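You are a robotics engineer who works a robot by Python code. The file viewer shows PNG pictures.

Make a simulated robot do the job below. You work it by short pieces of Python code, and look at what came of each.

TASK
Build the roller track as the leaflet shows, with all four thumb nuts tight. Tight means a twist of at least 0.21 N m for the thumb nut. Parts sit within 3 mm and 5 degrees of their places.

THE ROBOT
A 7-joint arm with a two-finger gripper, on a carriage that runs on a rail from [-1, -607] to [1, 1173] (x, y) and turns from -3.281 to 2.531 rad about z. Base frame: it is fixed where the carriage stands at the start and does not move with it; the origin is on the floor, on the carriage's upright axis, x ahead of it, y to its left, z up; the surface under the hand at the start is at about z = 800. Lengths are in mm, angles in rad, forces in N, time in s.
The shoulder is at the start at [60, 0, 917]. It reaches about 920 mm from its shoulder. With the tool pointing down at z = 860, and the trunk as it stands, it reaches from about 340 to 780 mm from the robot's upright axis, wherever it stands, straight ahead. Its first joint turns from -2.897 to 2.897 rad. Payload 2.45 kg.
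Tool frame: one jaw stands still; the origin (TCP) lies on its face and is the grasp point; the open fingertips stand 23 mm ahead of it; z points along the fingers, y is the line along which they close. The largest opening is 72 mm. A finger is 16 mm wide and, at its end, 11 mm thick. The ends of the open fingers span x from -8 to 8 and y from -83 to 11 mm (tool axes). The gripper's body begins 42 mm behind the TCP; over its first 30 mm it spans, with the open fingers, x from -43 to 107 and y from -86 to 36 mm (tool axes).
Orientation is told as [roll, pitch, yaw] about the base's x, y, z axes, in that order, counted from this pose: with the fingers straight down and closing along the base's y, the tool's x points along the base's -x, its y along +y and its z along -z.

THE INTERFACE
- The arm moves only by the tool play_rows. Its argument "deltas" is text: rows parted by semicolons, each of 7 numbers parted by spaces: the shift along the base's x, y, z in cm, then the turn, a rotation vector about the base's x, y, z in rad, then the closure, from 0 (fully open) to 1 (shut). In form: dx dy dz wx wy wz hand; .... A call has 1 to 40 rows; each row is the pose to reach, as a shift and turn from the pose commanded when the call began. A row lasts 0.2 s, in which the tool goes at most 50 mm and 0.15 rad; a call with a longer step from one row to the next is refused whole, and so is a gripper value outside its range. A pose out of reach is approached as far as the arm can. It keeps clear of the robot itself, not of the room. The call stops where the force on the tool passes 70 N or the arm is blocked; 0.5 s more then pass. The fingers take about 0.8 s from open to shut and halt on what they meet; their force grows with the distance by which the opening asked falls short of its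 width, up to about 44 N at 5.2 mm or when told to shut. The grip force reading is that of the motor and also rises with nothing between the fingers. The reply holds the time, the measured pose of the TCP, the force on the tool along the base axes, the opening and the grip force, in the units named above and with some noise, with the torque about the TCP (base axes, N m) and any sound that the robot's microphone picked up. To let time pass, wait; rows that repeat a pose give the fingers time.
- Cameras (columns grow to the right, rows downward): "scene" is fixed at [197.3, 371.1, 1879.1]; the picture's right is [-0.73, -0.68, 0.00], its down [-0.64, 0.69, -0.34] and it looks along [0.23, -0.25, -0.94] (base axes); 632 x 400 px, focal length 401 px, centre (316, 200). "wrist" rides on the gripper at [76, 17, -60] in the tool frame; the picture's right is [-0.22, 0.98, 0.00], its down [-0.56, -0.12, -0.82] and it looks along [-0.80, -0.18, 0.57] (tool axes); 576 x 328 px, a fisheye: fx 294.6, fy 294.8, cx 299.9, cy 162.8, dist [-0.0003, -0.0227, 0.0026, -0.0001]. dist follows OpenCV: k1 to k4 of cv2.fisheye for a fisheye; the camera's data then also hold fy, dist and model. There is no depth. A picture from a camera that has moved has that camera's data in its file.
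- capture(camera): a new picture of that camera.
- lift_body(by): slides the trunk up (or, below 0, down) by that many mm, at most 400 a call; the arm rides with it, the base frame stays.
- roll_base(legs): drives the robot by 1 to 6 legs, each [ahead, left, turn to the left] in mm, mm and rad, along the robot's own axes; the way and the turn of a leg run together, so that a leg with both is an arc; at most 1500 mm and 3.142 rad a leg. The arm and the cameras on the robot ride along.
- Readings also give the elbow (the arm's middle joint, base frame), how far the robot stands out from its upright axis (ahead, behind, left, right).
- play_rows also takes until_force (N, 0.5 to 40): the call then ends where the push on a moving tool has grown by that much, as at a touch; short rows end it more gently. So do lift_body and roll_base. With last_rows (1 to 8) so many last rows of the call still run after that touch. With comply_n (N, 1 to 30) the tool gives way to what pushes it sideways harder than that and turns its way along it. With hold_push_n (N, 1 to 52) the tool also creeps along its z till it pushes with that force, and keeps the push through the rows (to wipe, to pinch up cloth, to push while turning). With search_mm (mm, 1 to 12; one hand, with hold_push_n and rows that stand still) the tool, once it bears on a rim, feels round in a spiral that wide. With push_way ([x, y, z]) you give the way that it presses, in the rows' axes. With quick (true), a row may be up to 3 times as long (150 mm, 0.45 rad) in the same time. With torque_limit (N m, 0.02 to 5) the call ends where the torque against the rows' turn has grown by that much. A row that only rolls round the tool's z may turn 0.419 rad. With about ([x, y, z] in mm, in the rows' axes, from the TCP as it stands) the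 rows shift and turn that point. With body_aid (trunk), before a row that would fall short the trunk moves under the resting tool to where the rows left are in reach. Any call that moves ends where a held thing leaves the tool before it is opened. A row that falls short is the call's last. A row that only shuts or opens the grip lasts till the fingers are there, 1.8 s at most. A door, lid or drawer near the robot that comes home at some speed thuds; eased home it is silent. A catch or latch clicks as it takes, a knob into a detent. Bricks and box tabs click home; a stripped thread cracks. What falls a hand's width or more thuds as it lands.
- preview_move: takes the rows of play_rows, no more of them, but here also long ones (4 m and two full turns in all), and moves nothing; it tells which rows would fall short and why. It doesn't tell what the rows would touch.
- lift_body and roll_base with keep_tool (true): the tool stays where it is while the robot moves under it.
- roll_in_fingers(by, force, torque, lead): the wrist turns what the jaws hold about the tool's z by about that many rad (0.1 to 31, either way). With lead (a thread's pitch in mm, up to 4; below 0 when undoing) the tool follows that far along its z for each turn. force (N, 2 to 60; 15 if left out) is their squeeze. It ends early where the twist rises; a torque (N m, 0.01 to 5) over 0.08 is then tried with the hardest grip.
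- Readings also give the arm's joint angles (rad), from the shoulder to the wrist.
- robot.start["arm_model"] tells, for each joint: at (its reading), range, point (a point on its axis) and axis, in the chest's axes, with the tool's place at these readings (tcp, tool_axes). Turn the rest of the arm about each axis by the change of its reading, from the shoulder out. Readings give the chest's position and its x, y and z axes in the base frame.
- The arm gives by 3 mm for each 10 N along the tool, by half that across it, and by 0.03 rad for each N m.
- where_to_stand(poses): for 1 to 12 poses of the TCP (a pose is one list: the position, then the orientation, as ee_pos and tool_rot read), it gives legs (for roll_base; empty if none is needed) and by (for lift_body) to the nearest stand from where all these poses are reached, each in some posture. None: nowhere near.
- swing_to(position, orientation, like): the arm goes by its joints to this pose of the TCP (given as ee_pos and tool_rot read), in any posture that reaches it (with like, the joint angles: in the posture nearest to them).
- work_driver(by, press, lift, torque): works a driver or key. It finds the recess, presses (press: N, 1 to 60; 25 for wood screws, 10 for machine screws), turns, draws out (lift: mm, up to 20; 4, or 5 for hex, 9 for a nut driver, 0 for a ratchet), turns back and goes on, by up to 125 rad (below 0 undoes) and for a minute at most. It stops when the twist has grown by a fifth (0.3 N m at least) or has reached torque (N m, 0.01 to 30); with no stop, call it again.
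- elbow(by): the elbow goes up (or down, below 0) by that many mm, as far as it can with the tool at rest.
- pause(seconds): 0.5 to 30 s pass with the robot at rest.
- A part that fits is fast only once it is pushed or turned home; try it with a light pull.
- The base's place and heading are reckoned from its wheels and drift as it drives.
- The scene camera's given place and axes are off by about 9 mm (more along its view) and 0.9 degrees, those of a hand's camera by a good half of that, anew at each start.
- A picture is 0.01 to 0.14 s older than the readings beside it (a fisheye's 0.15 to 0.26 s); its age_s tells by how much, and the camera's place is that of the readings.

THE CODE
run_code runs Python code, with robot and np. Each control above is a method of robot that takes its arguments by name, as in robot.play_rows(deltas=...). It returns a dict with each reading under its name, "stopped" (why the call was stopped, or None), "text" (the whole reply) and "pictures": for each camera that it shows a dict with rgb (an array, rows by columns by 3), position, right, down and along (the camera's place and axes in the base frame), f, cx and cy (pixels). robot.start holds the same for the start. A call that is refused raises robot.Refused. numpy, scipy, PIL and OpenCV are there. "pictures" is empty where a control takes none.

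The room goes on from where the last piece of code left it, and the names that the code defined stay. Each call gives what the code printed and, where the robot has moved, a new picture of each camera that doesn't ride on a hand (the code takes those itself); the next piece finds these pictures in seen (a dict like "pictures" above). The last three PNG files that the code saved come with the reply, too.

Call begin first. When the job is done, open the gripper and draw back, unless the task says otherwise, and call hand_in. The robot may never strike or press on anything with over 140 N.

Request:
begin()

```text
The code runs in /workdir/runs/start0.
time_s: 0.0
ee_pos: [300.4, 226.3, 1169.7]
tool_rot: [0.001, 0.001, 0.0]
force: [0.7, 0.7, 0.6]
torque: [0.0, -0.02, -0.03]
gripper_width: 71.9
grip_force: 0.0
joint angles: [-0.717, -0.08, 0.033, 1.688, -0.588, 1.861, 0.159]
elbow: [62.5, 4.8, 1324.1]
trunk travel left (down, up): [-400.0, 190.0]
robot x, y, heading: [1.3, 1.0, -0.001]
stands out: [358.0, 228.0, 1384.0, 817.0]
chest position: [-0.6, 0.7, 916.9]
chest axes: [[1.0, 0.0, 0.0], [0.0, 1.0, 0.0], [0.0, 0.0, 1.0]]
at 0 s; pictures: scene
```

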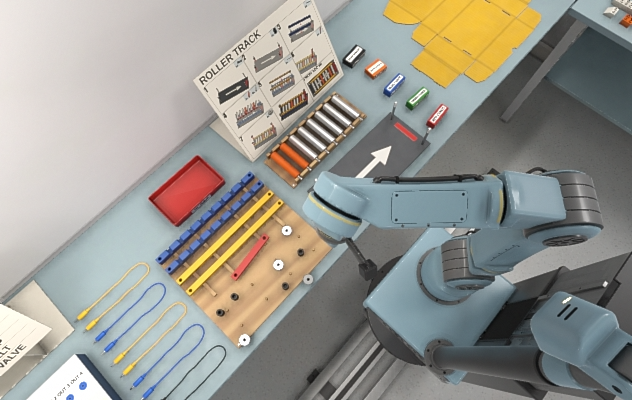

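```python
from PIL import Image
import cv2, json
print({k:v for k,v in robot.start.items() if k not in ('pictures','text')})
print(robot.start['text'])
r=robot.capture(camera='wrist')
print(r.keys())
p=r['pictures']['wrist']
print({k:v for k,v in p.items() if k!='rgb'})
Image.fromarray(p['rgb']).resize((1152,656),Image.LANCZOS).save('w.png')
s=robot.capture(camera='scene')['pictures']['scene']
print({k:v for k,v in s.items() if k!='rgb'})
Image.fromarray(s['rgb']).crop((130,0,470,360)).resize((1360,1440),Image.LANCZOS).save('s.png')
```

```text
{'stopped': None, 'time_s': 0.0, 'ee_pos': [300.4, 226.3, 1169.7], 'tool_rot': [0.001, 0.001, 0.0], 'force': [0.7, 0.7, 0.6], 'torque': [0.0, -0.02, -0.03], 'gripper_width': 71.9, 'grip_force': 0.0, 'joint angles': [-0.717, -0.08, 0.033, 1.688, -0.588, 1.861, 0.159], 'elbow': [62.5, 4.8, 1324.1], 'trunk travel left (down, up)': [-400.0, 190.0], 'robot x, y, heading': [1.3, 1.0, -0.001], 'stands out': [358.0, 228.0, 1384.0, 817.0], 'chest position': [-0.6, 0.7, 916.9], 'chest axes': [[1.0, 0.0, 0.0], [0.0, 1.0, 0.0], [0.0, 0.0, 1.0]], 'arm_model': {'at': [-0.71646, -0.08046, 0.03281, 1.68791, -0.588, 1.85965, 0.15865], 'range': [[-2.86234, 2.86234], [-1.46608, 2.05949], [-2.56563, 2.56563], [0.03491, 2.56563], [-2.86234, 2.86234], [-2.86234, 2.86234], [-3.00197, 3.00197]], 'point': [[60.0, 0.0, -168.4], [60.0, 0.0, 0.0], [52.6, -6.4, 121.4], [63.3, 4.6, 407.6], [140.2, 76.2, 442.1], [301.5, 226.2, 434.0], [301.5, 226.2, 364.0]], 'axis': [[0.0, 0.0, -1.0], [-0.6568, 0.7541, 0.0], [-0.0606, -0.0528, 0.9968], [-0.6811, 0.7322, -0.0027], [0.7317, 0.6806, -0.0366], [-0.1368, 0.8551, -0.5002], [-0.0001, 0.0, -1.0]], 'slides': [False, False, False, False, False, False, False], 'tcp': [301.4, 226.2, 252.4], 'tool_axes': [[-1.0, 0.0001, 0.0001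], [0.0001, 1.0, 0.0], [-0.0001, 0.0, -1.0]]}}
time_s: 0.0
ee_pos: [300.4, 226.3, 1169.7]
tool_rot: [0.001, 0.001, 0.0]
force: [0.7, 0.7, 0.6]
torque: [0.0, -0.02, -0.03]
gripper_width: 71.9
grip_force: 0.0
joint angles: [-0.717, -0.08, 0.033, 1.688, -0.588, 1.861, 0.159]
elbow: [62.5, 4.8, 1324.1]
trunk travel left (down, up): [-400.0, 190.0]
robot x, y, heading: [1.3, 1.0, -0.001]
stands out: [358.0, 228.0, 1384.0, 817.0]
chest position: [-0.6, 0.7, 916.9]
chest axes: [[1.0, 0.0, 0.0], [0.0, 1.0, 0.0], [0.0, 0.0, 1.0]]
dict_keys(['stopped', 'text', 'taken', 'pictures'])
{'position': array([ 225.1,  242.5, 1228.7]), 'right': array([ 2.177e-01,  9.760e-01, -3.000e-04]), 'down': array([ 0.5593, -0.1246,  0.8195]), 'along': array([ 0.7999, -0.1786, -0.573 ]), 'f': 294.6, 'cx': 299.9, 'cy': 162.8, 'fy': 294.8, 'dist': array([-0.0003, -0.0227,  0.0026, -0.0001]), 'model': 'fisheye', 'age_s': 0.177}
{'position': array([ 197.3,  371.1, 1879.1]), 'right': array([-0.7316, -0.6818,  0.    ]), 'down': array([-0.6407,  0.6875, -0.3417]), 'along': array([ 0.233 , -0.25  , -0.9398]), 'f': 401.1, 'cx': 316.0, 'cy': 200.0, 'age_s': 0.05}
at 0 s; pictures: w.png, s.png
```

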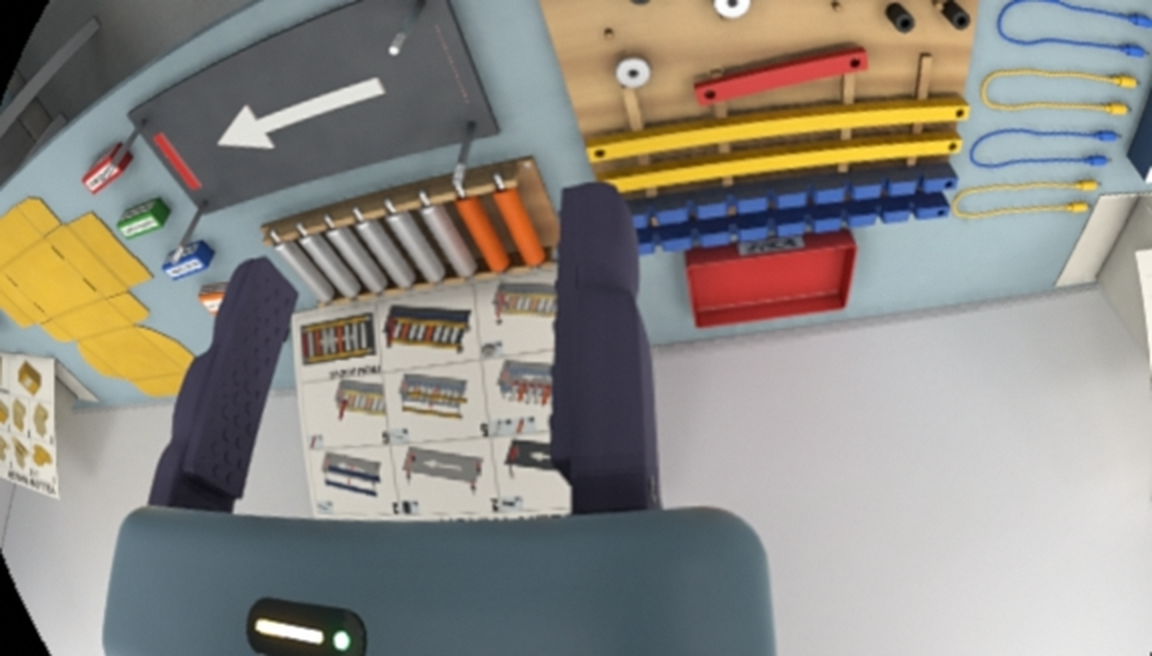

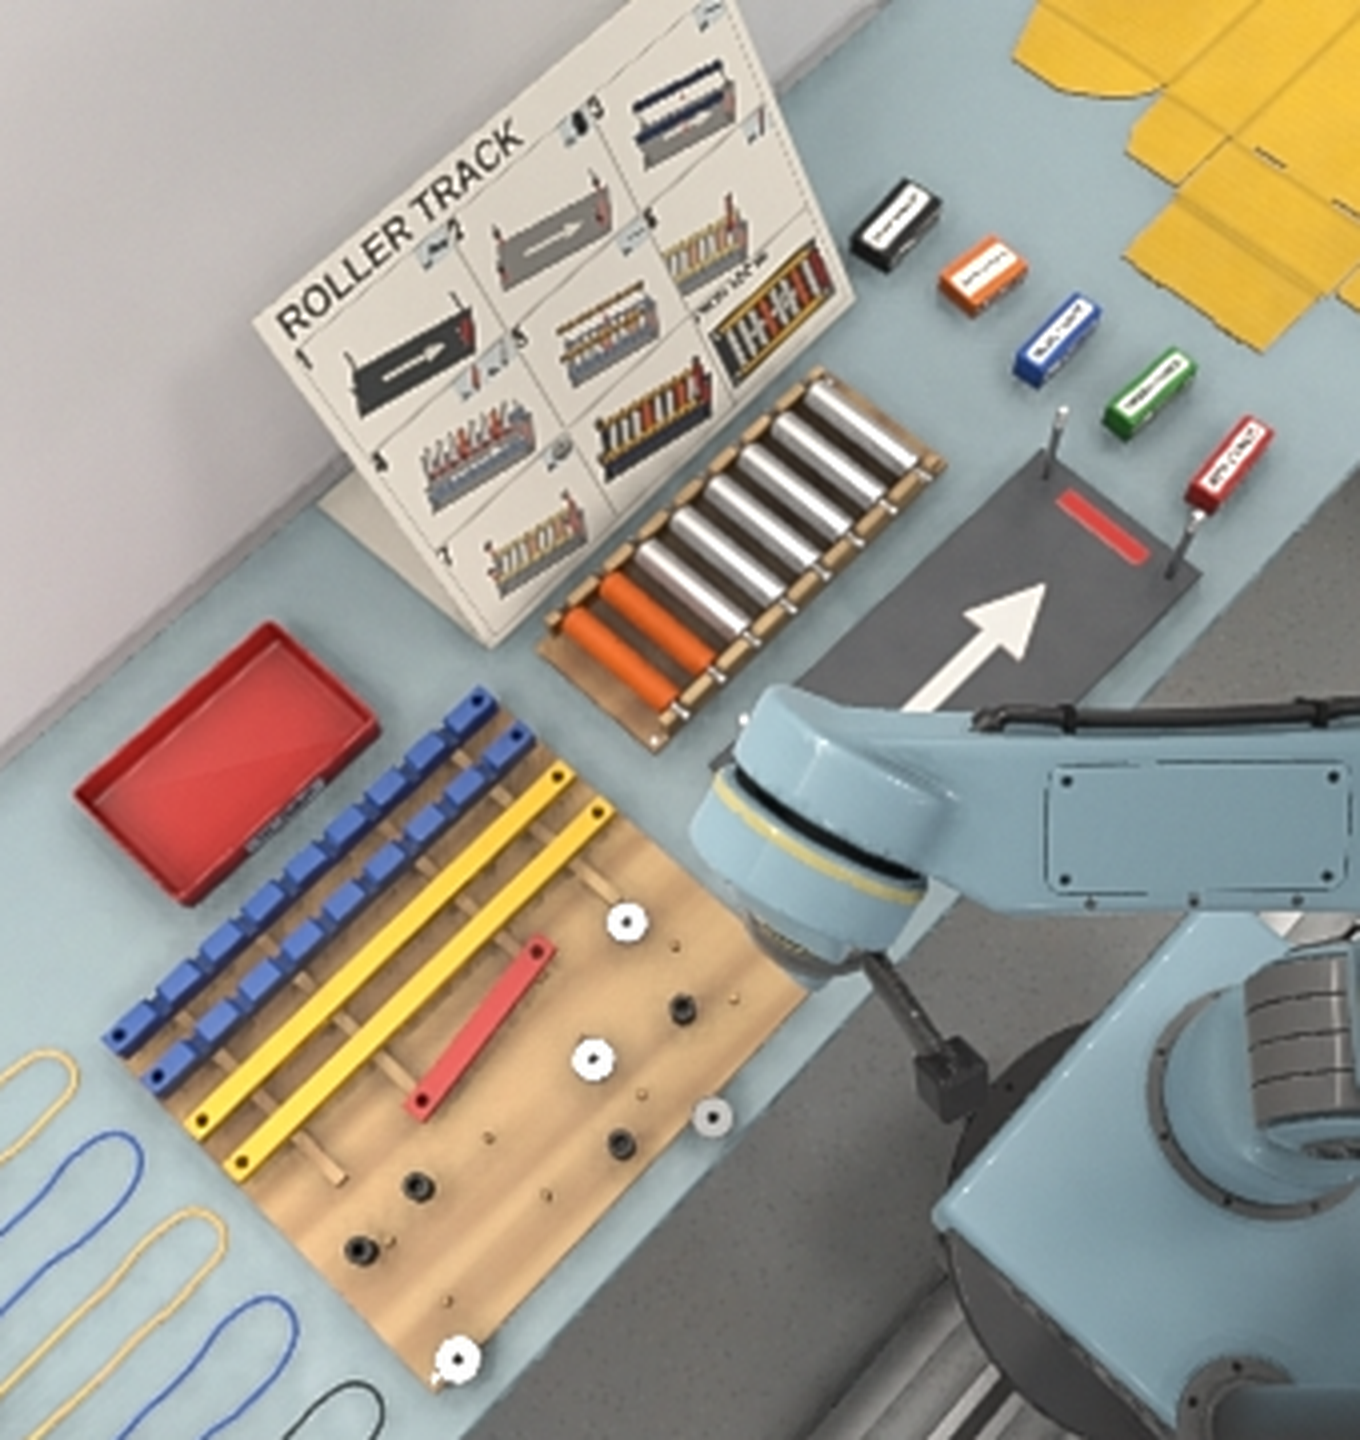

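```python
from scipy.spatial.transform import Rotation as Rot
np.set_printoptions(precision=2,suppress=True,linewidth=160)
R0=np.diag([-1.,1,-1])
def rpy2R(rpy): return Rot.from_euler('xyz',rpy).as_matrix()@R0
def R2rpy(R): return Rot.from_matrix(R@R0).as_euler('xyz')
def ray(p,uv):
    u,v=uv
    if p.get('model')=='fisheye':
        K=np.array([[p['f'],0,p['cx']],[0,p['fy'],p['cy']],[0,0,1]])
        x=(u-p['cx'])/p['f']; y=(v-p['cy'])/p['fy']
        td=np.hypot(x,y); th=td; k=p['dist']
        for _ in range(10):
            f=th*(1+k[0]*th**2+k[1]*th**4+k[2]*th**6+k[3]*th**8)-td
            df=1+3*k[0]*th**2+5*k[1]*th**4+7*k[2]*th**6+9*k[3]*th**8
            th-=f/df
        s=np.sin(th)/max(td,1e-9)
        d=np.array([x*s,y*s,np.cos(th)])
    else:
        d=np.array([(u-p['cx'])/p['f'],(v-p['cy'])/p['f'],1.])
    w=d[0]*np.array(p['right'])+d[1]*np.array(p['down'])+d[2]*np.array(p['along'])
    return w/np.linalg.norm(w)
def onz(p,uv,z):
    d=ray(p,uv); o=np.array(p['position']); return o+d*(z-o[2])/d[2]
def proj(p,X):
    X=np.asarray(X,float); d=X-np.array(p['position'])
    x=d@np.array(p['right']); y=d@np.array(p['down']); z=d@np.array(p['along'])
    if p.get('model')=='fisheye':
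        r=np.hypot(x,y); th=np.arctan2(r,z); k=p['dist']
        td=th*(1+k[0]*th**2+k[1]*th**4+k[2]*th**6+k[3]*th**8)
        s=td/np.maximum(r,1e-9)
        return np.stack([p['cx']+p['f']*x*s,p['cy']+p['fy']*y*s],-1)
    return np.stack([p['cx']+p['f']*x/z,p['cy']+p['f']*y/z],-1)
S0=s
def sc(u,v,z): return onz(S0,(130+u/4-0.375,v/4-0.375),z)
for n,(u,v,z) in dict(leafBL=(492,645,800),leafBR=(857,297,800),leafTL=(252,320,1020),stud1=(1047,478,806),stud2=(1170,575,806),plateC=(1200,575,806),
  nut1=(627,921,830),nut2=(593,1058,830),nut3=(712,1117,830),nut4=(458,1358,830),b1=(477,702,830),b1e=(120,1033,830),b2=(516,735,830),b2e=(157,1076,830),y1=(558,776,825),y1e=(202,1120,825),y2=(598,812,825),y2e=(241,1161,825),r=(537,951,825),re=(421,1100,825),
  sp1=(682,1009,825),sp2=(622,1145,825),sp3=(418,1187,825),sp4=(361,1250,825),ro1=(620,660,825),ro8=(865,425,825)).items():
    print(n,sc(u,v,z))
```

```text
leafBL [686.68 121.9  800.  ]
leafBR [ 694.65 -294.71  800.  ]
leafTL [ 864.59  118.05 1020.  ]
stud1 [ 474.17 -265.62  806.  ]
stud2 [ 353.63 -263.75  806.  ]
plateC [ 337.16 -279.1   806.  ]
nut1 [457.4  209.77 830.  ]
nut2 [408.41 291.68 830.  ]
nut3 [324.7  266.33 830.  ]
nut4 [337.93 480.78 830.  ]
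b1 [648.6 167.2 830. ]
b1e [648.9  493.09 830.  ]
b2 [610.09 165.99 830.  ]
b2e [608.98 494.81 830.  ]
y1 [568.1  166.63 825.  ]
y1e [567.25 493.96 825.  ]
y2 [528.59 166.53 825.  ]
y2e [528.65 493.94 825.  ]
r [488.45 265.51 825.  ]
re [472.3  387.71 825.  ]
sp1 [389.15 227.45 825.  ]
sp2 [355.62 318.73 825.  ]
sp3 [432.89 427.18 825.  ]
sp4 [430.68 478.6  825.  ]
ro1 [599.09  72.94 825.  ]
ro8 [ 600.56 -195.57  825.  ]
at 0 s; pictures: none, as the robot has not moved
```

```python
ST={'last':robot.start,'grip':0.0}
def upd(r):
    ST['last']=r; return r
def pos(): return np.array(ST['last']['ee_pos'],float)
def ori(): return rpy2R(ST['last']['tool_rot'])
def brief(r=None):
    r=r or ST['last']
    print('t',r['time_s'],'pos',r['ee_pos'],'rot',r['tool_rot'],'F',r['force'],'T',r['torque'],'w',r['gripper_width'],'gf',r['grip_force'],'stop',r['stopped'])
    known=('time_s','ee_pos','tool_rot','force:','torque:','gripper_width','grip_force','joint angles','elbow','trunk travel','robot x','stands out','chest')
    for l in r['text'].split('\n'):
        if not l.startswith(known): print('   >',l)
def rowstr(rows): return ';'.join(' '.join('%.5f'%x for x in r) for r in rows)
def mkrows(dp,rv,grip,step=40,astep=0.12,n=None):
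    n=n or int(max(1,np.ceil(np.linalg.norm(dp)/step),np.ceil(np.linalg.norm(rv)/astep)))
    return [list(dp/10*i/n)+list(rv*i/n)+[grip] for i in range(1,n+1)]
def rel(dp=(0,0,0),rv=(0,0,0),grip=None,step=40,astep=0.12,hold=0,**kw):
    if grip is None: grip=ST['grip']
    ST['grip']=grip
    rows=mkrows(np.array(dp,float),np.array(rv,float),grip,step,astep)
    rows+= [rows[-1]]*hold
    assert len(rows)<=40,len(rows)
    return upd(robot.play_rows(deltas=rowstr(rows),**kw))
def go(P,R=None,grip=None,step=40,astep=0.12,**kw):
    if R is None: R=ori()
    R=np.array(R,float)
    if R.shape==(3,): R=rpy2R(R)
    dp=np.array(P,float)-pos(); rv=Rot.from_matrix(R@ori().T).as_rotvec()
    return rel(dp,rv,grip,step,astep,**kw)
def prev(P,R=None):
    if R is None: R=ori()
    R=np.array(R,float)
    if R.shape==(3,): R=rpy2R(R)
    dp=np.array(P,float)-pos(); rv=Rot.from_matrix(R@ori().T).as_rotvec()
    r=robot.preview_move(deltas=rowstr(mkrows(dp,rv,ST['grip'])))
    print(r['text'])
    return r
PICS={}
def cap(name=None,cam='wrist',n=1):
    ps=[robot.capture(camera=cam)['pictures'][cam] for _ in range(n)]
    p=dict(ps[-1])
    if n>1:
        p['rgb']=np.mean([q['rgb'].astype(np.float32) for q in ps],0).round().astype(np.uint8)
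        for k in ('position','right','down','along'): p[k]=np.mean([q[k] for q in ps],0)
    p['tcp']=pos(); p['R']=ori(); p['w']=ST['last']['gripper_width']
    if name: PICS[name]=p
    return p
def show(p,fn='w.png',box=None,k=2,rot=False):
    im=Image.fromarray(p['rgb'] if isinstance(p,dict) else p)
    if box: im=im.crop(box)
    im=im.resize((int(im.width*k),int(im.height*k)),Image.BICUBIC)
    if rot: im=im.rotate(180)
    im.save(fn)
def rect(p,O,ex,ey,W,H,s=2.0):
    # rectified view of plane: pixel (i,j) -> O+ex*i/s+ey*j/s
    ii,jj=np.meshgrid(np.arange(int(W*s)),np.arange(int(H*s)))
    X=np.array(O,float)+ii[...,None]/s*np.array(ex,float)+jj[...,None]/s*np.array(ey,float)
    uv=proj(p,X).astype(np.float32)
    return cv2.remap(p['rgb'],uv[...,0],uv[...,1],cv2.INTER_CUBIC)
prev([640,-80,1060],[0,0,0])
r=go([620,-80,1080],[0,0,0]); brief()
p=cap('leaf0',n=3); show(p,rot=True)
```

```text
every row is in reach
t 2.9 pos [619.7, -80.5, 1080.6] rot [0.003, 0.001, 0.0] F [0.5, -0.1, -0.6] T [0.02, -0.01, 0.0] w 71.9 gf 0.1 stop None
   > joints allow a turn about the tool's z of: [5.061, -2.443]
at 3 s; pictures: scene, w.png
```

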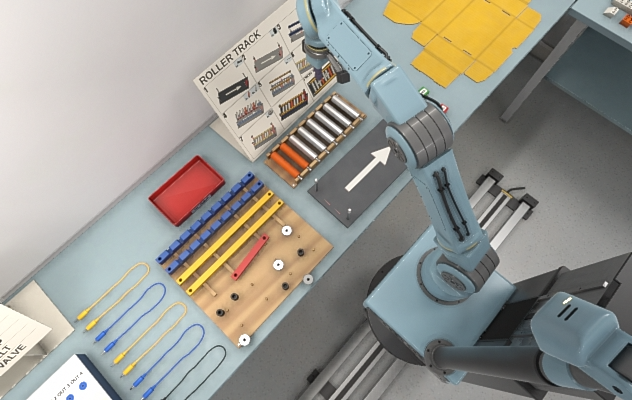

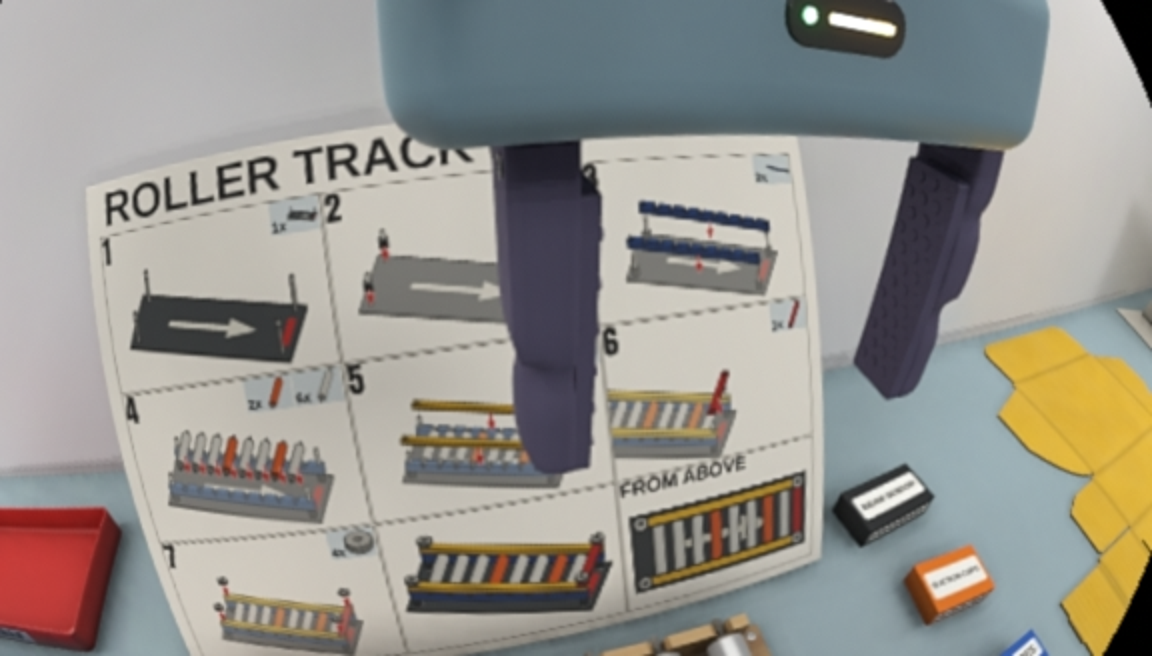

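```python
eu=np.array([0,-1.,0]); ev=-np.array([178,0,220.]); ev/=np.linalg.norm(ev)
LO=np.array([865,122,1020.])
r=go([700,-170,1030],[0,0,0]); brief()
p=cap('leaf1',n=4); Image.fromarray(rect(p,LO,eu,ev,420,290,3)).save('a.png')
r=go([700,-300,1030],[0,0,0]); brief()
p=cap('leaf2',n=4); Image.fromarray(rect(p,LO,eu,ev,420,290,3)).save('b.png')
r=go([630,-300,960],[0,0,0]); brief()
p=cap('leaf3',n=4); Image.fromarray(rect(p,LO,eu,ev,420,290,3)).save('c.png')
```

```text
t 4.4 pos [701.5, -169.8, 1028.1] rot [0.001, 0.003, 0.0] F [0.3, 0.1, -0.6] T [0.04, 0.01, -0.03] w 71.9 gf 0.2 stop None
   > joints allow a turn about the tool's z of: [4.887, -2.094]
t 5.3 pos [700.2, -210.6, 1029.2] rot [-0.009, -0.006, 0.003] F [-0.1, -0.1, -0.2] T [0.02, -0.01, 0.0] w 71.9 gf 0.2 stop None
   > out of reach, approached as far as the arm can: row 2 (row 2: the arm is stretched; short by 24.0 mm and 0.0 rad)
   > joints allow a turn about the tool's z of: [4.363, -1.745]
t 6.8 pos [630.9, -300.4, 958.4] rot [0.004, -0.001, -0.005] F [-0.4, 0.3, -0.8] T [0.03, 0.0, -0.02] w 71.9 gf 0.0 stop None
   > joints allow a turn about the tool's z of: [5.236, -2.094]
at 7 s; pictures: scene, a.png, b.png, c.png
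```

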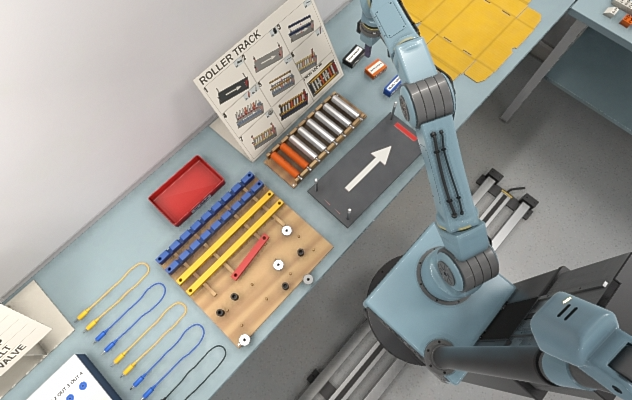

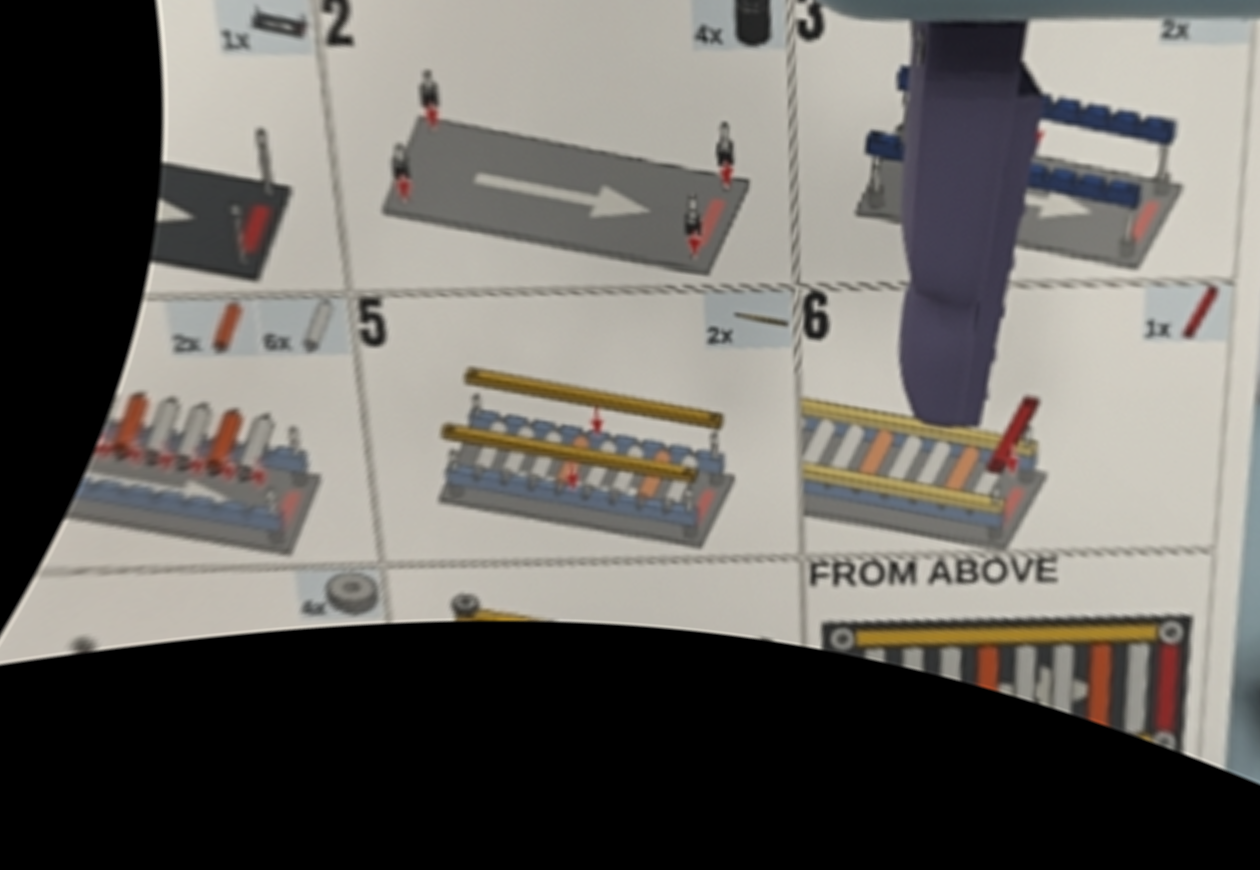

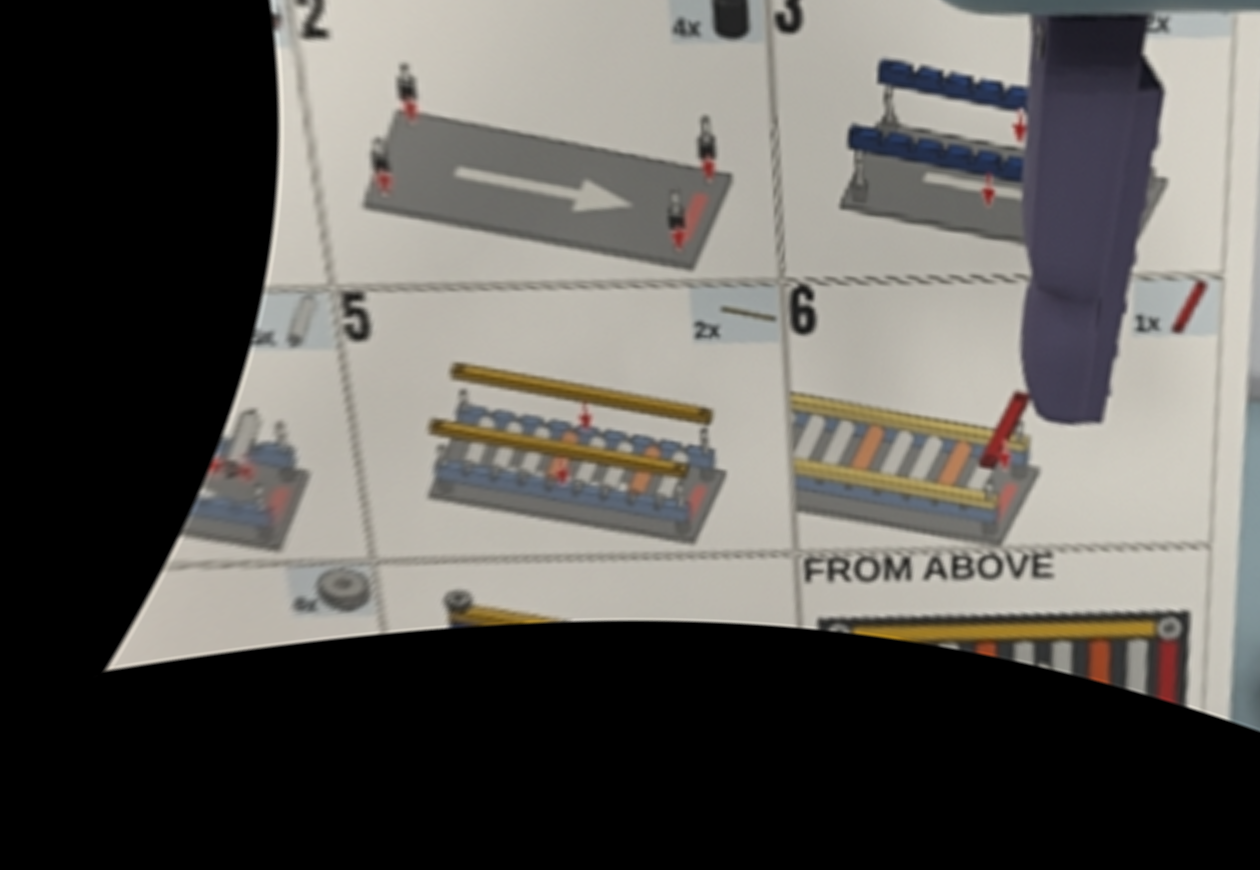

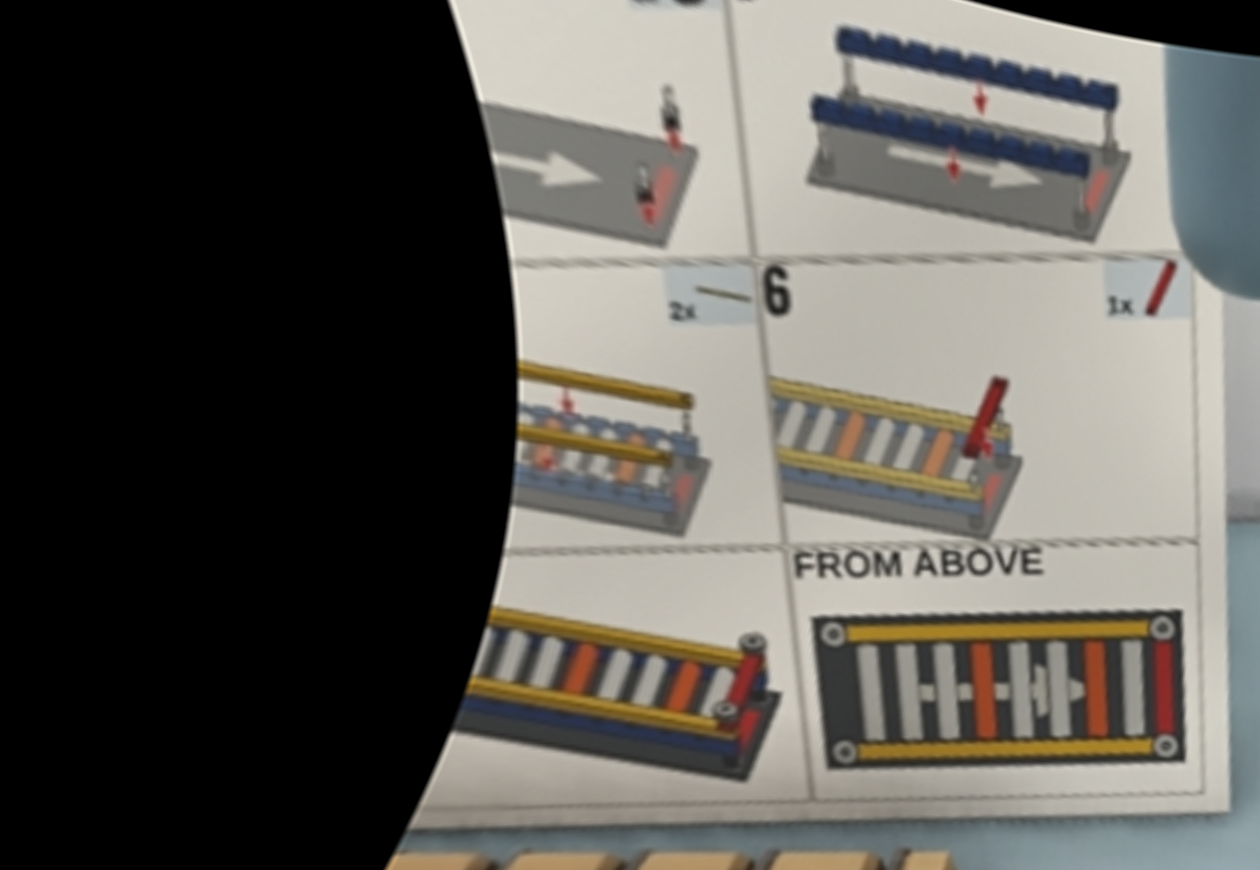

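```python
r=go([630,-60,960],[0,0,0]); brief()
p=cap('leaf4',n=4); Image.fromarray(rect(p,LO-ev*30-eu*20,eu,ev,300,320,3)).save('a.png')
r=go([690,-30,1040],[0,0,0]); brief()
p=cap('leaf5',n=4); Image.fromarray(rect(p,LO-ev*50-eu*30,eu,ev,300,250,3)).save('b.png')
r=go([640,-30,1040],[0,0,0]); brief()
```

```text
t 8.7 pos [628.5, -60.4, 961.6] rot [0.003, 0.001, 0.002] F [0.0, 0.4, 0.2] T [0.02, 0.03, 0.01] w 71.9 gf 0.0 stop None
   > joints allow a turn about the tool's z of: [5.236, -2.793]
t 9.8 pos [691.9, -29.1, 1040.4] rot [0.003, -0.001, 0.002] F [0.4, -0.5, -0.2] T [0.0, -0.01, -0.03] w 71.9 gf 0.1 stop None
   > joints allow a turn about the tool's z of: [4.712, -2.443]
t 10.7 pos [639.1, -30.6, 1039.6] rot [-0.002, -0.006, 0.003] F [-0.8, 0.8, -0.6] T [-0.04, 0.03, 0.02] w 71.9 gf 0.0 stop None
   > joints allow a turn about the tool's z of: [5.061, -2.618]
at 11 s; pictures: scene, a.png, b.png
```

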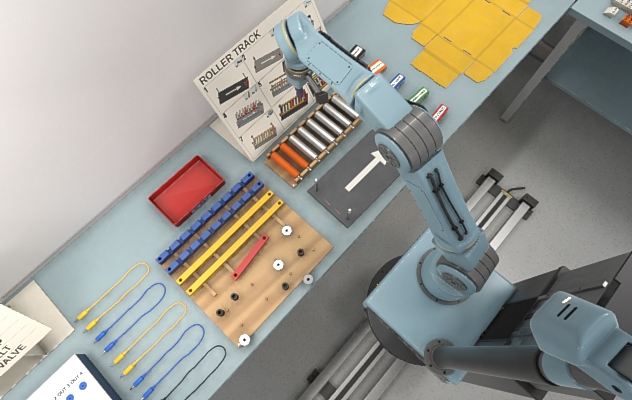

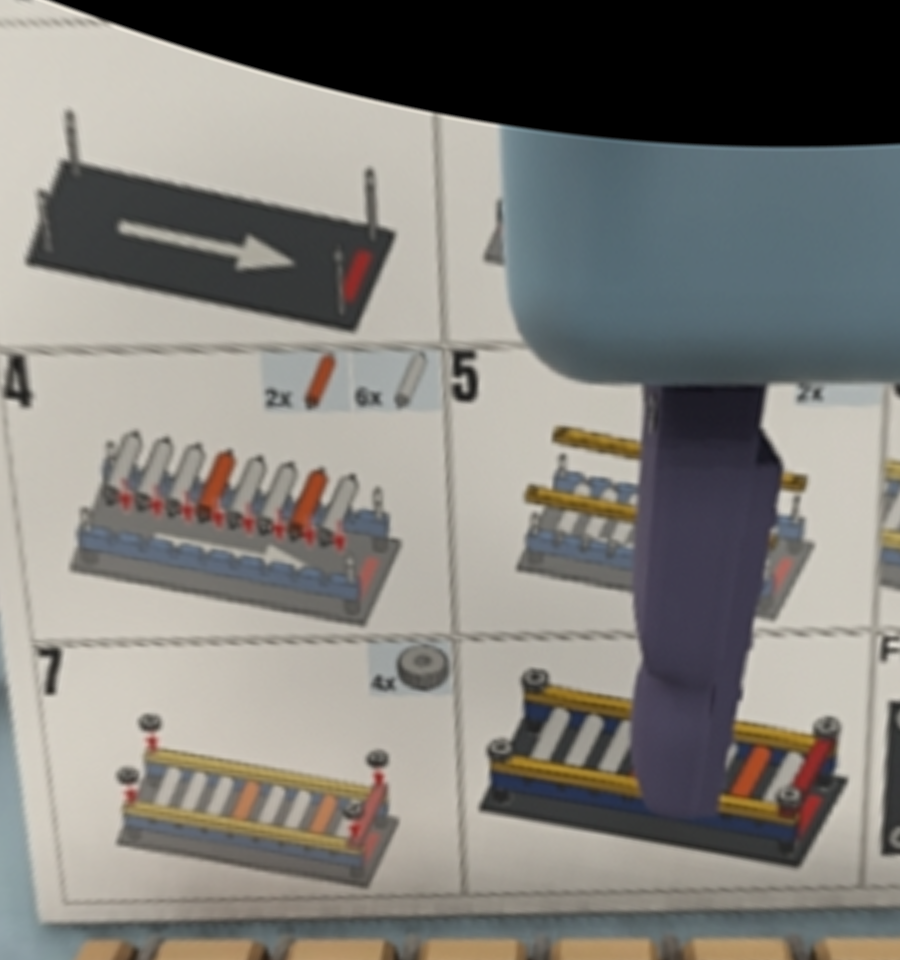

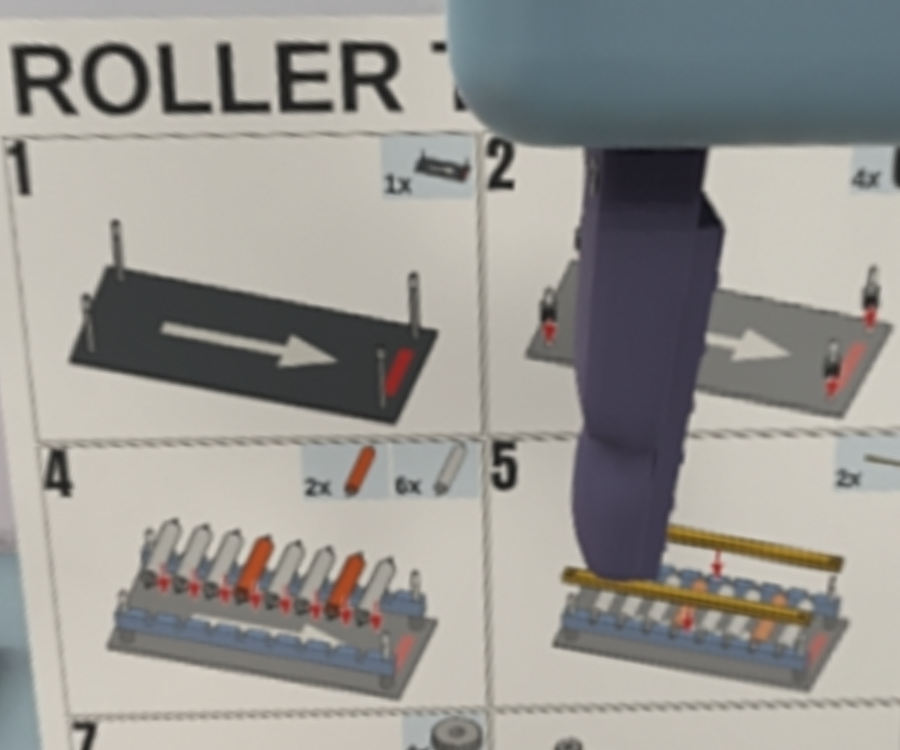

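```python
prev([430,330,1020],[0,0.6,0])
r=go([430,330,1020],[0,0.6,0]); brief()
p=cap('b0',n=4); show(p,'a.png',rot=True,k=2.5)
r=go([370,330,940],[0,0.5,0]); brief()
p=cap('b1',n=4); show(p,'b.png',rot=True,k=2.5)
r=go([550,330,940],[0,0.3,0]); brief()
p=cap('b2',n=4); show(p,'c.png',rot=True,k=2.5)
```

```text
every row is in reach
t 13.3 pos [429.8, 330.6, 1021.7] rot [-0.009, 0.604, -0.005] F [-0.2, 0.6, 0.0] T [0.03, 0.02, -0.02] w 71.9 gf 0.1 stop None
   > joints allow a turn about the tool's z of: [4.189, -3.491]
t 14.4 pos [370.1, 329.5, 938.1] rot [0.004, 0.504, 0.001] F [-0.3, 0.6, -0.1] T [0.03, 0.0, -0.03] w 71.9 gf 0.0 stop None
   > joints allow a turn about the tool's z of: [4.538, -4.014]
t 15.9 pos [550.3, 330.7, 940.3] rot [0.001, 0.301, 0.002] F [-0.1, 0.8, 0.9] T [0.02, -0.02, 0.03] w 71.9 gf 0.1 stop None
   > joints allow a turn about the tool's z of: [4.363, -3.316]
at 16 s; pictures: scene, a.png, b.png, c.png
```

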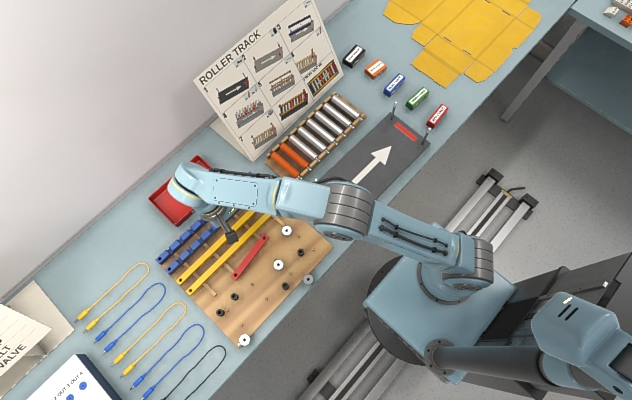

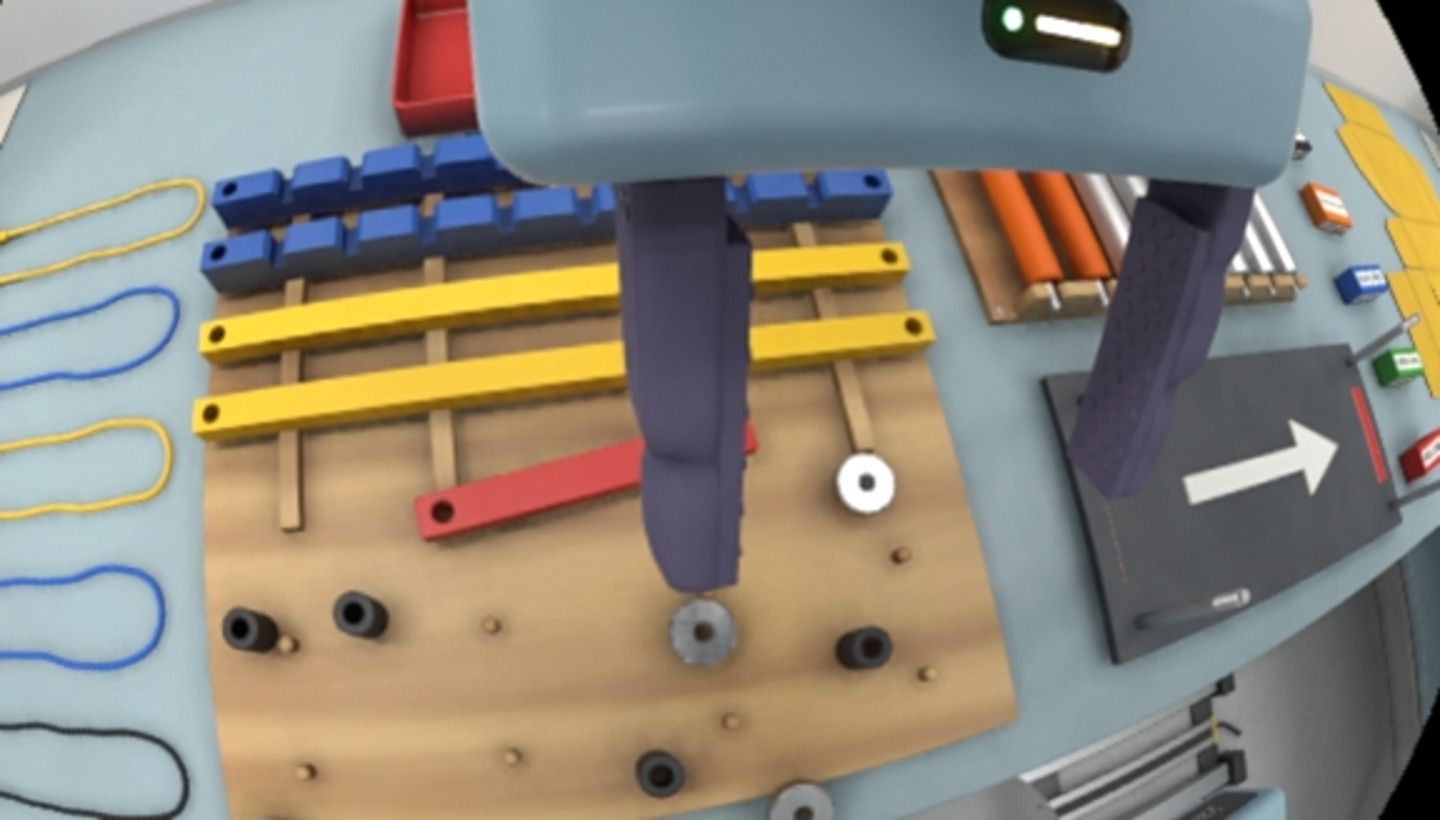

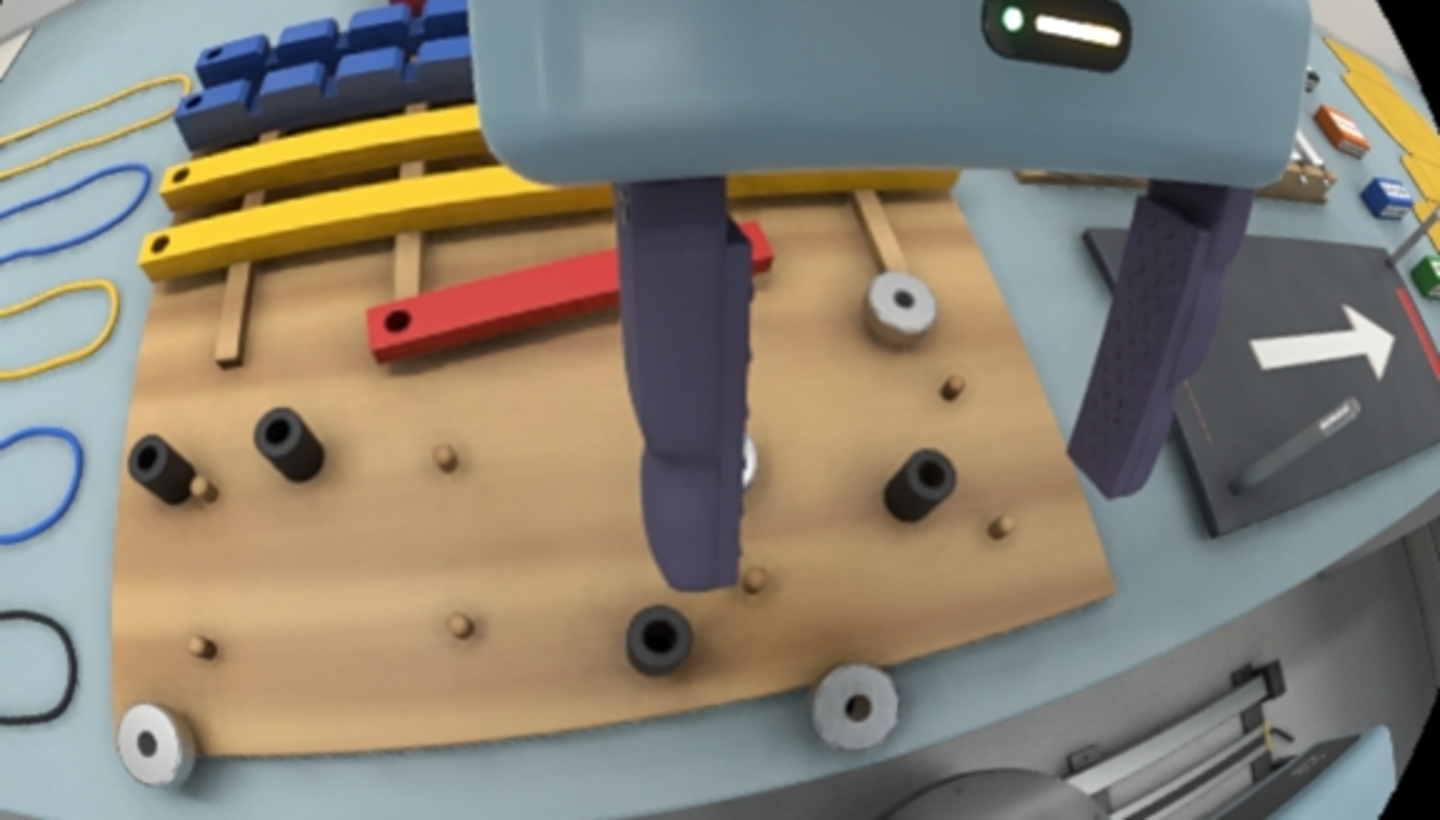

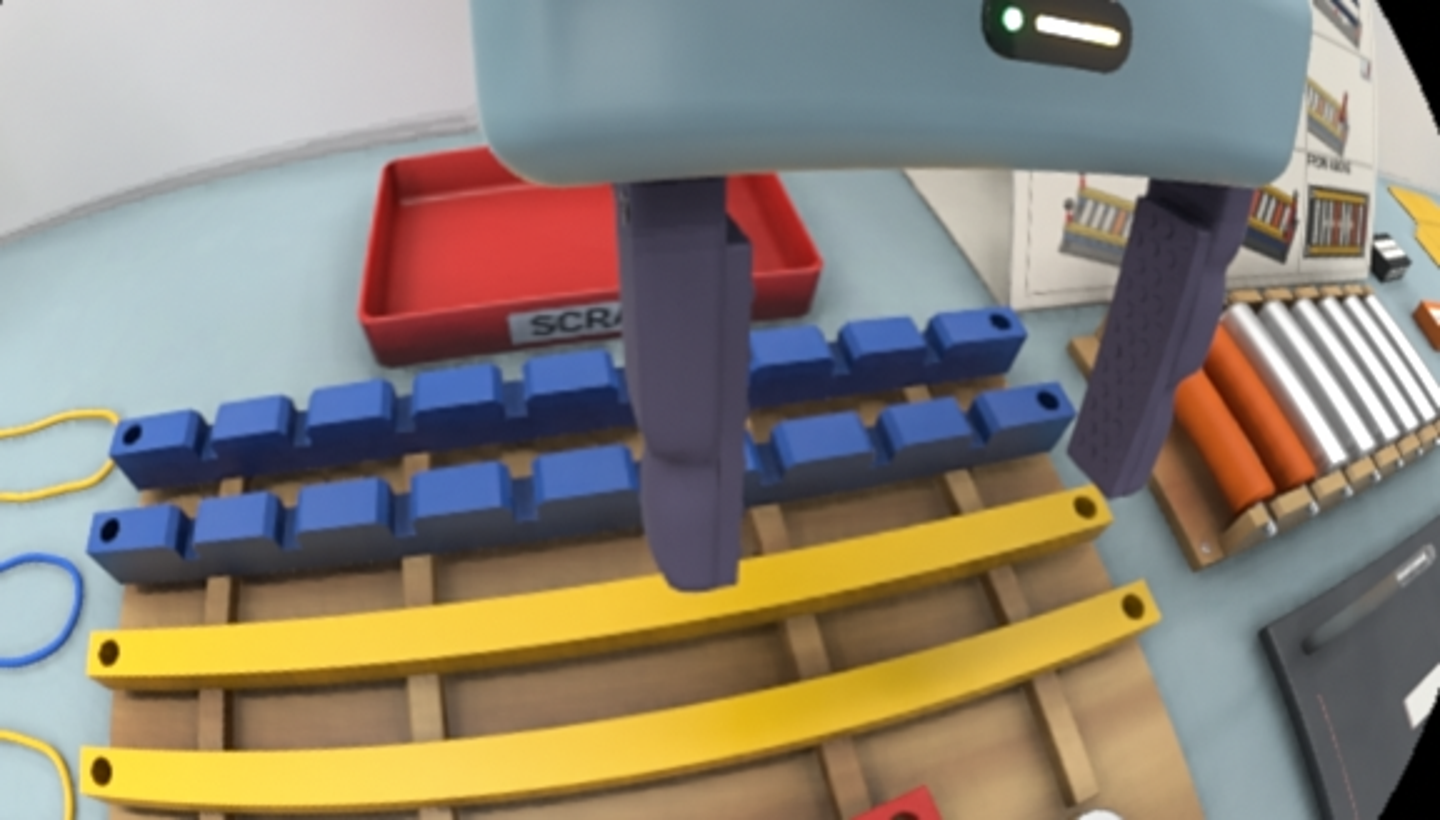

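```python
views={'c0':([430,330,950],[0,0.5,-0.8]),'c1':([450,330,950],[0.45,0,-1.57]),'c2':([470,400,930],[0.0,0,-1.57]),'c3':([480,230,930],[0.0,0.3,-1.57]),}
def Ryaw(yaw,tilt=0,side=0):
    # yaw about z, then lean so that the camera looks further down (tilt)
    return Rot.from_euler('xyz',[side,tilt,yaw]).as_matrix()@R0
views={'c0':([430,330,950],Ryaw(-0.8,0.5)),'c1':([450,360,950],Ryaw(-1.57,0.5)),'c2':([470,430,930],Ryaw(-1.57,0.2)),'c3':([500,230,930],Ryaw(-1.57,0.4)),
 'c4':([400,250,930],Ryaw(-0.6,0.3,0.3)),'c5':([380,400,930],Ryaw(0,0.3,-0.3)),'c6':([420,300,950],Ryaw(0.8,0.5)),'c7':([450,300,950],Ryaw(1.57,0.5)),'c8':([450,230,930],Ryaw(1.57,0.2)),'c9':([520,420,930],Ryaw(1.3,0.4)),'c10':([400,400,930],Ryaw(0.6,0.3,0.2))}
for k,(P,R) in views.items():
    r=go(P,R); brief(); robot.pause(seconds=0.5); cap(k,n=4)
    print(r['joint angles'],r['elbow'])
def mont(names,fn,cols=2,k=1.25):
    ims=[PICS[n]['rgb'][::-1,::-1] for n in names]
    while len(ims)%cols: ims.append(np.zeros_like(ims[0]))
    M=np.vstack([np.hstack(ims[i:i+cols]) for i in range(0,len(ims),cols)])
    show(M,fn,k=k)
mont(['c0','c1','c2','c3','c4','c5'],'a.png'); mont(['c6','c7','c8','c9','c10'],'b.png')
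```

```text
t 17.9 pos [430.4, 329.3, 950.1] rot [-0.006, 0.497, -0.802] F [0.0, 0.0, -0.1] T [-0.03, -0.01, 0.0] w 71.9 gf 0.0 stop None
   > joints allow a turn about the tool's z of: [3.665, -4.712]
[-0.782, 0.487, -0.316, 1.7, 0.25, 1.447, 0.562] [226.1, 147.9, 1256.9]
t 20.3 pos [449.6, 360.3, 950.5] rot [0.002, 0.497, -1.575] F [-0.2, 0.6, -0.1] T [0.0, 0.0, 0.01] w 71.9 gf 0.0 stop None
   > joints allow a turn about the tool's z of: [2.967, -5.76]
[-1.0, 0.445, -0.518, 1.819, 0.628, 1.0, 1.278] [187.1, 161.8, 1269.9]
t 21.8 pos [470.3, 429.7, 929.3] rot [0.0, 0.206, -1.569] F [1.1, 0.2, 0.2] T [-0.01, 0.01, 0.01] w 71.9 gf 0.1 stop None
   > joints allow a turn about the tool's z of: [2.618, -5.411]
[-1.129, 0.682, -0.607, 1.452, 0.278, 1.241, 1.583] [198.6, 243.9, 1212.0]
t 24.0 pos [499.7, 228.8, 929.4] rot [0.002, 0.397, -1.567] F [0.0, 0.1, 0.2] T [-0.01, 0.01, 0.03] w 71.9 gf 0.0 stop None
   > joints allow a turn about the tool's z of: [3.316, -5.411]
[-0.763, 0.45, -0.553, 1.862, 0.492, 1.103, 1.037] [222.9, 129.8, 1268.5]
t 26.4 pos [400.2, 251.8, 929.5] rot [0.304, 0.301, -0.594] F [-0.4, 0.3, 0.5] T [-0.02, 0.01, -0.01] w 71.9 gf 0.1 stop None
   > joints allow a turn about the tool's z of: [4.363, -4.887]
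[-0.733, 0.267, -0.311, 2.108, 0.471, 0.927, 0.314] [175.0, 85.0, 1297.5]
t 29.1 pos [378.9, 399.2, 930.6] rot [-0.306, 0.294, -0.006] F [-0.3, -0.3, -1.0] T [-0.02, -0.01, 0.0] w 71.9 gf 0.0 stop None
   > joints allow a turn about the tool's z of: [4.363, -3.665]
[-1.009, 0.67, -0.204, 1.393, -0.45, 1.829, 0.171] [216.1, 235.6, 1209.7]
t 31.4 pos [420.9, 301.4, 951.0] rot [0.005, 0.499, 0.804] F [-0.8, -0.5, 0.1] T [-0.03, -0.01, -0.02] w 71.9 gf 0.0 stop None
   > joints allow a turn about the tool's z of: [5.411, -2.618]
[-0.731, 0.583, -0.031, 1.499, -0.634, 1.894, -0.703] [250.1, 168.5, 1234.5]
t 33.6 pos [450.1, 298.8, 948.9] rot [0.004, 0.505, 1.57] F [-0.4, 0.1, -0.3] T [-0.01, 0.0, 0.04] w 71.9 gf 0.1 stop None
   > joints allow a turn about the tool's z of: [6.283, -1.92]
[-0.738, 0.567, 0.063, 1.532, -0.908, 1.723, -1.173] [243.0, 171.0, 1236.2]
t 35.2 pos [448.5, 230.9, 930.6] rot [-0.009, 0.2, 1.571] F [-0.1, -0.1, -0.4] T [-0.03, -0.01, -0.01] w 71.9 gf 0.1 stop None
   > joints allow a turn about the tool's z of: [6.283, -2.094]
[-0.499, 0.396, 0.134, 1.836, -0.59, 1.222, -1.14] [227.2, 95.4, 1280.3]
t 37.9 pos [522.5, 418.6, 929.7] rot [0.003, 0.399, 1.3] F [0.6, -0.2, 0.3] T [-0.06, 0.01, 0.01] w 71.9 gf 0.2 stop None
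   > joints allow a turn about the tool's z of: [5.236, -1.745]
[-0.792, 0.979, -0.005, 0.756, -0.958, 2.19, -1.285] [312.4, 254.2, 1109.5]
t 41.0 pos [399.4, 399.3, 928.9] rot [0.2, 0.298, 0.592] F [-0.9, 0.0, 1.4] T [0.02, -0.05, 0.01] w 71.9 gf 0.1 stop None
   > joints allow a turn about the tool's z of: [4.887, -3.316]
[-0.773, 0.618, 0.014, 1.466, -0.213, 1.576, -0.34] [252.4, 187.2, 1222.4]
at 42 s; pictures: scene, a.png, b.png
```

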